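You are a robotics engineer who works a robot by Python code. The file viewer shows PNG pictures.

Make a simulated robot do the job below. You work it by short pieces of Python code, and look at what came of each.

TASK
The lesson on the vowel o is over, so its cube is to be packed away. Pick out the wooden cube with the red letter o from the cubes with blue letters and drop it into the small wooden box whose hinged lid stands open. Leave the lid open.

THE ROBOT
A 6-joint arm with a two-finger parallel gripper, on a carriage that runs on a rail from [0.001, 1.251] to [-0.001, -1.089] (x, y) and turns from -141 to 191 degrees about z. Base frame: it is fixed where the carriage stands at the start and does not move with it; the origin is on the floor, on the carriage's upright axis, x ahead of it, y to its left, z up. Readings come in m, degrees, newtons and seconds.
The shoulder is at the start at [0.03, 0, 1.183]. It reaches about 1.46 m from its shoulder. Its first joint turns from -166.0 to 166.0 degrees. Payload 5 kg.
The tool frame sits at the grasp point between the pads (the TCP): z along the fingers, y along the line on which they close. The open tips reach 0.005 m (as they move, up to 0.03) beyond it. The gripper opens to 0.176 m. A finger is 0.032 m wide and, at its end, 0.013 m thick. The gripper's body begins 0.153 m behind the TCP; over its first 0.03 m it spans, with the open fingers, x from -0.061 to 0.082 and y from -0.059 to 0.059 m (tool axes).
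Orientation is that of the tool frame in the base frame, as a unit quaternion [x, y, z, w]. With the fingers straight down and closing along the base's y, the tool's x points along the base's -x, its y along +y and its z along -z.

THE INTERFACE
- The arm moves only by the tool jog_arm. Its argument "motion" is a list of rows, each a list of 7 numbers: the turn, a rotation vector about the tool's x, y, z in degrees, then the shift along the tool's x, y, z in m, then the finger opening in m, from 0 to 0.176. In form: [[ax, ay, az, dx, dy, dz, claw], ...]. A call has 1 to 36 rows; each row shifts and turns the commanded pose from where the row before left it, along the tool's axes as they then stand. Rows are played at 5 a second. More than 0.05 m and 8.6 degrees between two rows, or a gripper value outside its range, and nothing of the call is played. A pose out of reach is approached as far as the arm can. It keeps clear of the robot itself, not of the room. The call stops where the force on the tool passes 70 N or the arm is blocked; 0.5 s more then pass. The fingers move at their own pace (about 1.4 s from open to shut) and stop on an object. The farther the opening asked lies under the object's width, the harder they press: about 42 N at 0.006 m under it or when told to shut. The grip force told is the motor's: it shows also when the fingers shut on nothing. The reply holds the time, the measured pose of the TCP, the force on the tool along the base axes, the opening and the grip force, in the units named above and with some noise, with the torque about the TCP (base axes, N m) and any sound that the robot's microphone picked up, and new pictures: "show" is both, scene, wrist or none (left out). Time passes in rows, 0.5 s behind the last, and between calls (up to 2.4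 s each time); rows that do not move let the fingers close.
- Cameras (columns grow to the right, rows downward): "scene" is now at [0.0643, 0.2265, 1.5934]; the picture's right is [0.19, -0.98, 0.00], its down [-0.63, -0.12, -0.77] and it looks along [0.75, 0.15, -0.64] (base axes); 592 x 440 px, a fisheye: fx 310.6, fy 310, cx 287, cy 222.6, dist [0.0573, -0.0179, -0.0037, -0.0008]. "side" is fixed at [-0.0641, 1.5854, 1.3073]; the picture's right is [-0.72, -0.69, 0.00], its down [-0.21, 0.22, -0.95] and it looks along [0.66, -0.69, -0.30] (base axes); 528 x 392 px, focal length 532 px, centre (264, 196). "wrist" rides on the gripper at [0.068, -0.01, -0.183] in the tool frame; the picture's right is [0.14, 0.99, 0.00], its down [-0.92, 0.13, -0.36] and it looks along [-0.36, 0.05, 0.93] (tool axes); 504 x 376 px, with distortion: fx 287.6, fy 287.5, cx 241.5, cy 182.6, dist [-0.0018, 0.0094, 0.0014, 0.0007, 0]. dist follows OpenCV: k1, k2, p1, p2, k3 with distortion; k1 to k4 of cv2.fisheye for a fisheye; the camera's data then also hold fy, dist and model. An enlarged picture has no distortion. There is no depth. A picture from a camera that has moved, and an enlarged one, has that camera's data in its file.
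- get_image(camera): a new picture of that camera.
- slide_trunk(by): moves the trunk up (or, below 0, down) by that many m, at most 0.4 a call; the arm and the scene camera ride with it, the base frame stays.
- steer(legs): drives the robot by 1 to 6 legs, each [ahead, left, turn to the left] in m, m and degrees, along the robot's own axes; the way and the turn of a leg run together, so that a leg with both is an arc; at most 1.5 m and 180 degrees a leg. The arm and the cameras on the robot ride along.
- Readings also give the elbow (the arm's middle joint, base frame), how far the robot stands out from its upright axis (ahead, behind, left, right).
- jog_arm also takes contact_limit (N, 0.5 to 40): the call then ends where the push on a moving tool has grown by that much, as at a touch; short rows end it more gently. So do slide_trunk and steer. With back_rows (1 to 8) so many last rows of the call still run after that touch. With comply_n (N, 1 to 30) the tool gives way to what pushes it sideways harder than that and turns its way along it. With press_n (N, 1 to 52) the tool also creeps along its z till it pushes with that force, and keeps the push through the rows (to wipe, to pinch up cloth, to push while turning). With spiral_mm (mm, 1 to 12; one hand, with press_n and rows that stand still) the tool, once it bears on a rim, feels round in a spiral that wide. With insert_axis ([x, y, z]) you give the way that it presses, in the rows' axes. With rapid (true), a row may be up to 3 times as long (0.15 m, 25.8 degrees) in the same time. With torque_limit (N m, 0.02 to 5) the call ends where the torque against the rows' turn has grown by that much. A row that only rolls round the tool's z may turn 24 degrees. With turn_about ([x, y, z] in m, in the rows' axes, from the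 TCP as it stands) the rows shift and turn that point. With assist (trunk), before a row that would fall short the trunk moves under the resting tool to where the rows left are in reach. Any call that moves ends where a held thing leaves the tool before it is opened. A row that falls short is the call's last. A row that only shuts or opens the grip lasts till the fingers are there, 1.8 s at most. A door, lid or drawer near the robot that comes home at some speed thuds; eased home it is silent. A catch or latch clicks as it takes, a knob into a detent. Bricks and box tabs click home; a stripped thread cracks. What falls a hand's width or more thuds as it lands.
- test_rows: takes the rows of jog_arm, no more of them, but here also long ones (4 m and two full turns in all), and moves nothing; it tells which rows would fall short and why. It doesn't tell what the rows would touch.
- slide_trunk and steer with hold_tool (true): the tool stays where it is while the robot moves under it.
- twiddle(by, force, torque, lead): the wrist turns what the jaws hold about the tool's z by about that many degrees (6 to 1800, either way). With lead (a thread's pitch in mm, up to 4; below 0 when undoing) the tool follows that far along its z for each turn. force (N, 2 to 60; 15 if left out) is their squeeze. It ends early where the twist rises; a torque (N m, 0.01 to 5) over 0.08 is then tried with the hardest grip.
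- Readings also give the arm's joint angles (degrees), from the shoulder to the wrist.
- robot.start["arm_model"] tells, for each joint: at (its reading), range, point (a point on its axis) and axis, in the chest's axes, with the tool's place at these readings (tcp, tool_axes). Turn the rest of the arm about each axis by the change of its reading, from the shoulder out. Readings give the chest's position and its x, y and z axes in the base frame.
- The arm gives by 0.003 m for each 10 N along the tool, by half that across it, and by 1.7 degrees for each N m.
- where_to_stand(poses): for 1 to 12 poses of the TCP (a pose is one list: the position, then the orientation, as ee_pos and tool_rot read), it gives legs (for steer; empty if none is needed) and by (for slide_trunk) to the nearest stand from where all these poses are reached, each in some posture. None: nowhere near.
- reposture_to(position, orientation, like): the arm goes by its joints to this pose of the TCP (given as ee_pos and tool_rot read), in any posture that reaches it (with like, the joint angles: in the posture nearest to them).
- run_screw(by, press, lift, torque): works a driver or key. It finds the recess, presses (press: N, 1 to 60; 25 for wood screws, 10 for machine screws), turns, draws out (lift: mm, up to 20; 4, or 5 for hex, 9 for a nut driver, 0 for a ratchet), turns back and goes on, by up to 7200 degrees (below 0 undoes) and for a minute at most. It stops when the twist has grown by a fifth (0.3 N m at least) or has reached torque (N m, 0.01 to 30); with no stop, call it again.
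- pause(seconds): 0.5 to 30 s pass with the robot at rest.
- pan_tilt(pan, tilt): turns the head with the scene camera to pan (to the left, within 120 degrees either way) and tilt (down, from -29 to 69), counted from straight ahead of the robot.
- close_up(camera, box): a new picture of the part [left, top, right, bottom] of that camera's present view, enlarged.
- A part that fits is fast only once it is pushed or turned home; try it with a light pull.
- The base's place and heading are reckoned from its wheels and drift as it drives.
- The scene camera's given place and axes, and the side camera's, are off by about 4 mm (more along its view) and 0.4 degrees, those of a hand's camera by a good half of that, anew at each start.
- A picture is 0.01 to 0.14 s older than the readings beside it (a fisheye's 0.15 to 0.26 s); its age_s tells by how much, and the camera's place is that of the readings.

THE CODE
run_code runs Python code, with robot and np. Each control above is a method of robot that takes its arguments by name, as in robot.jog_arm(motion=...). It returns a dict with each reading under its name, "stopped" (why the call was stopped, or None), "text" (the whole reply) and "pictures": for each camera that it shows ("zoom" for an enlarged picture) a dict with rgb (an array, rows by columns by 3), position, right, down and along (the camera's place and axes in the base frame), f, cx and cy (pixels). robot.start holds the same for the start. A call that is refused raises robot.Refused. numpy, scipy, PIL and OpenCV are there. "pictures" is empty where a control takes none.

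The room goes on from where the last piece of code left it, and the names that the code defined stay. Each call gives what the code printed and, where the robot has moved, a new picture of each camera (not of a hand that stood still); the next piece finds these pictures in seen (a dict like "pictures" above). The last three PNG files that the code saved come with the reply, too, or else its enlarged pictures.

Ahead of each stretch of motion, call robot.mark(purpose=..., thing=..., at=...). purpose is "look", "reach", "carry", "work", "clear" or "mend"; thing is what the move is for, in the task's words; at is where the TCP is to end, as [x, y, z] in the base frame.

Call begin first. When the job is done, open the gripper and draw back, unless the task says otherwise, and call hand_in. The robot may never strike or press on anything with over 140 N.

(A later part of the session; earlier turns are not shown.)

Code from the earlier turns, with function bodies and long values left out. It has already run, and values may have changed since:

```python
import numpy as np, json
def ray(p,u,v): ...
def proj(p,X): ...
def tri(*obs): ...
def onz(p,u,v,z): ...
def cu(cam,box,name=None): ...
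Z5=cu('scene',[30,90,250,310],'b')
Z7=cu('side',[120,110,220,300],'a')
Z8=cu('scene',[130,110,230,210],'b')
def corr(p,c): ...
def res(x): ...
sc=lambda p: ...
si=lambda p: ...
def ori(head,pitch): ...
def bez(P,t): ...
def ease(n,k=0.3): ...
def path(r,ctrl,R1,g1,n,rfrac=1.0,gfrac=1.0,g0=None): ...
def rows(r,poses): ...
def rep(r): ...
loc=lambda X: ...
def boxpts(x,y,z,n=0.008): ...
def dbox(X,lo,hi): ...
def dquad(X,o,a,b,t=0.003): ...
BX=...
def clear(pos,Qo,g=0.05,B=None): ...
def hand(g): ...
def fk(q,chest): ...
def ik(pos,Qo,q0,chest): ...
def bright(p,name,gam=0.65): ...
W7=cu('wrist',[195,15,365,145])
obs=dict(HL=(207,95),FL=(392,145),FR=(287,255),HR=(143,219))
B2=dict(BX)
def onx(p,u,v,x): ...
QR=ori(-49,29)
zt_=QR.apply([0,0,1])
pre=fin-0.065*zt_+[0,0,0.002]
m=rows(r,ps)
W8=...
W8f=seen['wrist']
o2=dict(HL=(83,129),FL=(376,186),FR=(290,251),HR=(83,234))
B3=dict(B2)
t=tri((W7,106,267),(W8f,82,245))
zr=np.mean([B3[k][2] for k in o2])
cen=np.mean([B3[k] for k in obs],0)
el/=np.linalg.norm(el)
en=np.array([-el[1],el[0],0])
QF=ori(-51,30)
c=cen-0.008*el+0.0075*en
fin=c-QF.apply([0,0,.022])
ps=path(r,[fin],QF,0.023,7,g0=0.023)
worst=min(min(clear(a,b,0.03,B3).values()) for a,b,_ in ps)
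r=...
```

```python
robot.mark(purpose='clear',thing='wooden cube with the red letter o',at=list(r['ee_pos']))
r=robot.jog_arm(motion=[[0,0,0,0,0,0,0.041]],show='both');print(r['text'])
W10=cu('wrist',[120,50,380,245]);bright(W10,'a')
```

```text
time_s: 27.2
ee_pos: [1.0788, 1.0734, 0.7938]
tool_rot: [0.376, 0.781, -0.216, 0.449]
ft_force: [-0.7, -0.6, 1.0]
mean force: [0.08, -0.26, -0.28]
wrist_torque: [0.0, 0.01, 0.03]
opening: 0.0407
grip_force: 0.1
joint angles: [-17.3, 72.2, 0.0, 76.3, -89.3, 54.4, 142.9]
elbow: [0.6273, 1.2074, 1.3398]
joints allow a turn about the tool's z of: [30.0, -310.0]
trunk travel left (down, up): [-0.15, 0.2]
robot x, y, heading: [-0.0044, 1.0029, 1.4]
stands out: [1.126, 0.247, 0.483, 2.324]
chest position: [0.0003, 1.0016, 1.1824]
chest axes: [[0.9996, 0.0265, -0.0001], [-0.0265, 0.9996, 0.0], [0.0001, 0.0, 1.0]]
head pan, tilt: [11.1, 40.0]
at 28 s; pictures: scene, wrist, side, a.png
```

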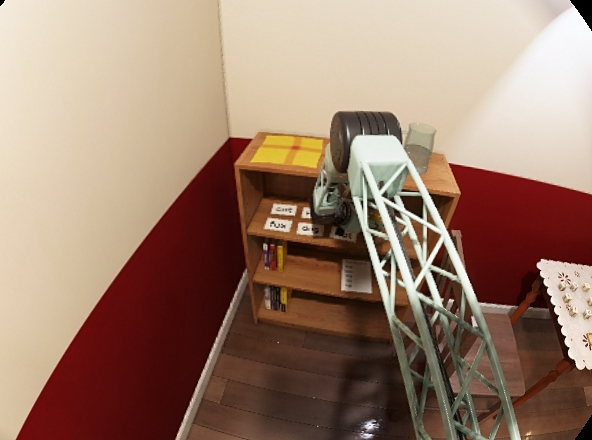

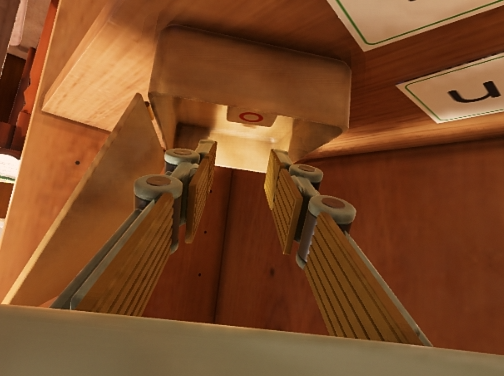

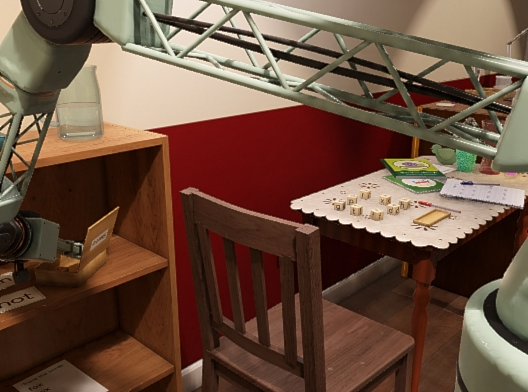

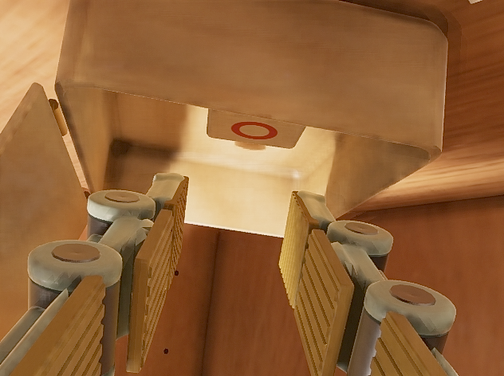

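```python
p=np.array(r['ee_pos']);zf=QF.apply([0,0,1]);end=np.array([0.86,1.22,0.93])
ps=path(r,[p-0.14*zf,[0.92,1.21,0.86],end],QF,0.041,13,g0=0.041)
ps=[(a,b,float(np.interp(a[0],[0.87,0.97],[0.10,0.041]))) for a,b,_ in ps]
worst=1
for a,b,g_ in ps:
    c1=clear(a,b,g_,B3);print(a.round(3),round(g_,3),c1);worst=min(worst,*c1.values())
m=rows(r,ps);t=robot.test_rows(motion=m);print(t['text'],worst)
if worst>0.007 and 'every row' in t['text']:
    robot.mark(purpose='clear',thing='small wooden box',at=end.tolist())
    r=robot.jog_arm(motion=m,show='both');rep(r)
    W11=cu('wrist',[170,30,380,190]);bright(W11,'a')
    G13=cu('side',[20,190,140,300],'b')
    G14=cu('side',[325,170,445,240],'c')
```

```text
[1.076 1.076 0.796] 0.041 {'top': 0.026, 'side': 0.175, 'lid': 0.009, 'wall': 0.013, 'floor': 0.028, 'chair': 0.202}
[1.069 1.085 0.802] 0.041 {'top': 0.027, 'side': 0.183, 'lid': 0.01, 'wall': 0.016, 'floor': 0.035, 'chair': 0.207}
[1.057 1.099 0.812] 0.041 {'top': 0.033, 'side': 0.197, 'lid': 0.012, 'wall': 0.024, 'floor': 0.044, 'chair': 0.215}
[1.038 1.119 0.825] 0.041 {'top': 0.031, 'side': 0.217, 'lid': 0.022, 'wall': 0.028, 'floor': 0.057, 'chair': 0.226}
[1.015 1.14  0.838] 0.041 {'top': 0.029, 'side': 0.238, 'lid': 0.032, 'wall': 0.044, 'floor': 0.07, 'chair': 0.238}
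[0.991 1.159 0.85 ] 0.041 {'top': 0.036, 'side': 0.257, 'lid': 0.048, 'wall': 0.07, 'floor': 0.082, 'chair': 0.253}
[0.965 1.177 0.861] 0.044 {'top': 0.046, 'side': 0.275, 'lid': 0.07, 'wall': 0.099, 'floor': 0.093, 'chair': 0.268}
[0.938 1.193 0.873] 0.06 {'top': 0.059, 'side': 0.289, 'lid': 0.094, 'wall': 0.129, 'floor': 0.106, 'chair': 0.278}
[0.911 1.205 0.888] 0.076 {'top': 0.081, 'side': 0.303, 'lid': 0.119, 'wall': 0.159, 'floor': 0.123, 'chair': 0.285}
[0.887 1.214 0.904] 0.09 {'top': 0.095, 'side': 0.316, 'lid': 0.139, 'wall': 0.186, 'floor': 0.141, 'chair': 0.289}
[0.872 1.218 0.918] 0.099 {'top': 0.092, 'side': 0.324, 'lid': 0.153, 'wall': 0.205, 'floor': 0.157, 'chair': 0.291}
[0.863 1.22  0.927] 0.1 {'top': 0.092, 'side': 0.329, 'lid': 0.162, 'wall': 0.216, 'floor': 0.169, 'chair': 0.292}
[0.86 1.22 0.93] 0.1 {'top': 0.091, 'side': 0.331, 'lid': 0.164, 'wall': 0.219, 'floor': 0.172, 'chair': 0.293}
rows 13 max step 0.0334 max turn 0.05
every row is in reach 0.009
{'stopped': None, 'ee_pos': [0.858, 1.2187, 0.9302], 'tool_rot': [0.369, 0.783, -0.213, 0.453], 'ft_force': [0.6, 0.3, 0.4], 'opening': 0.0995, 'grip_force': 0.0, 'joint angles': [-32.8, 55.4, 0.0, 102.5, -82.6, 60.6, 154.6], 'robot x, y, heading': [-0.0044, 1.003, 1.4]}
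at 31 s; pictures: scene, wrist, side, a.png, b.png, c.png
```

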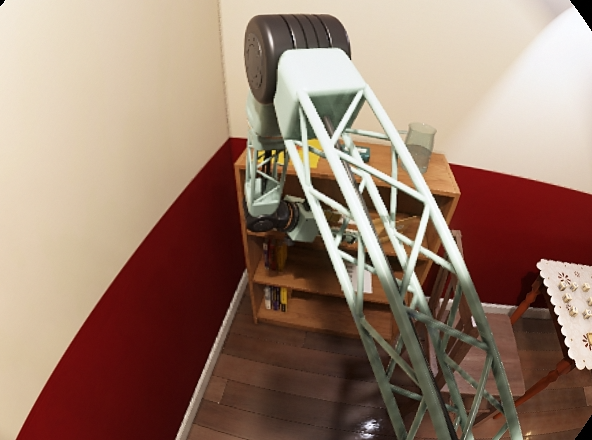

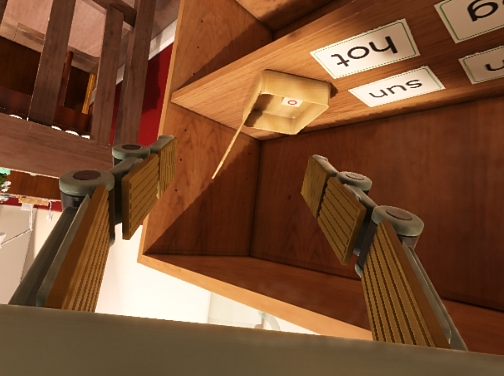

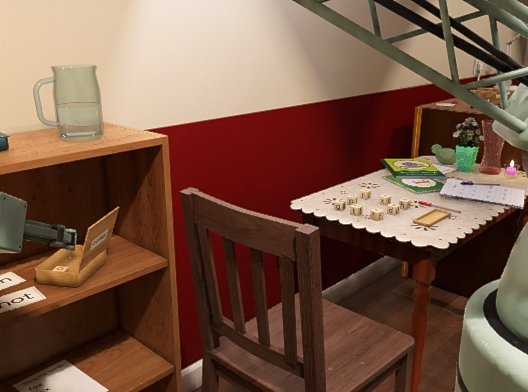

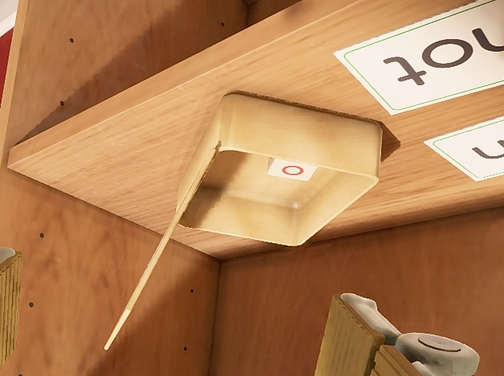

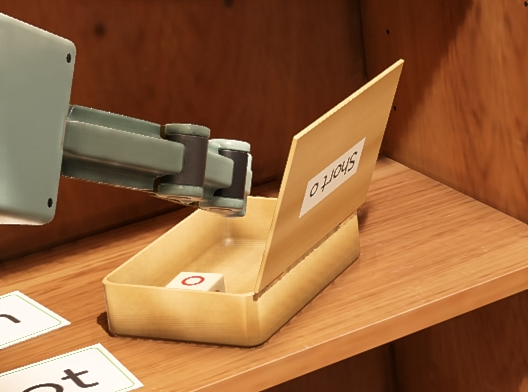

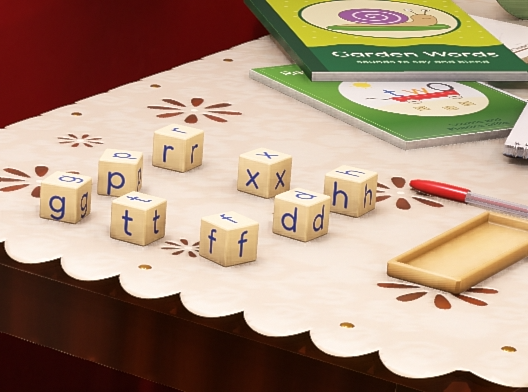

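Request:
hand_in()

```text
Handed in.
```

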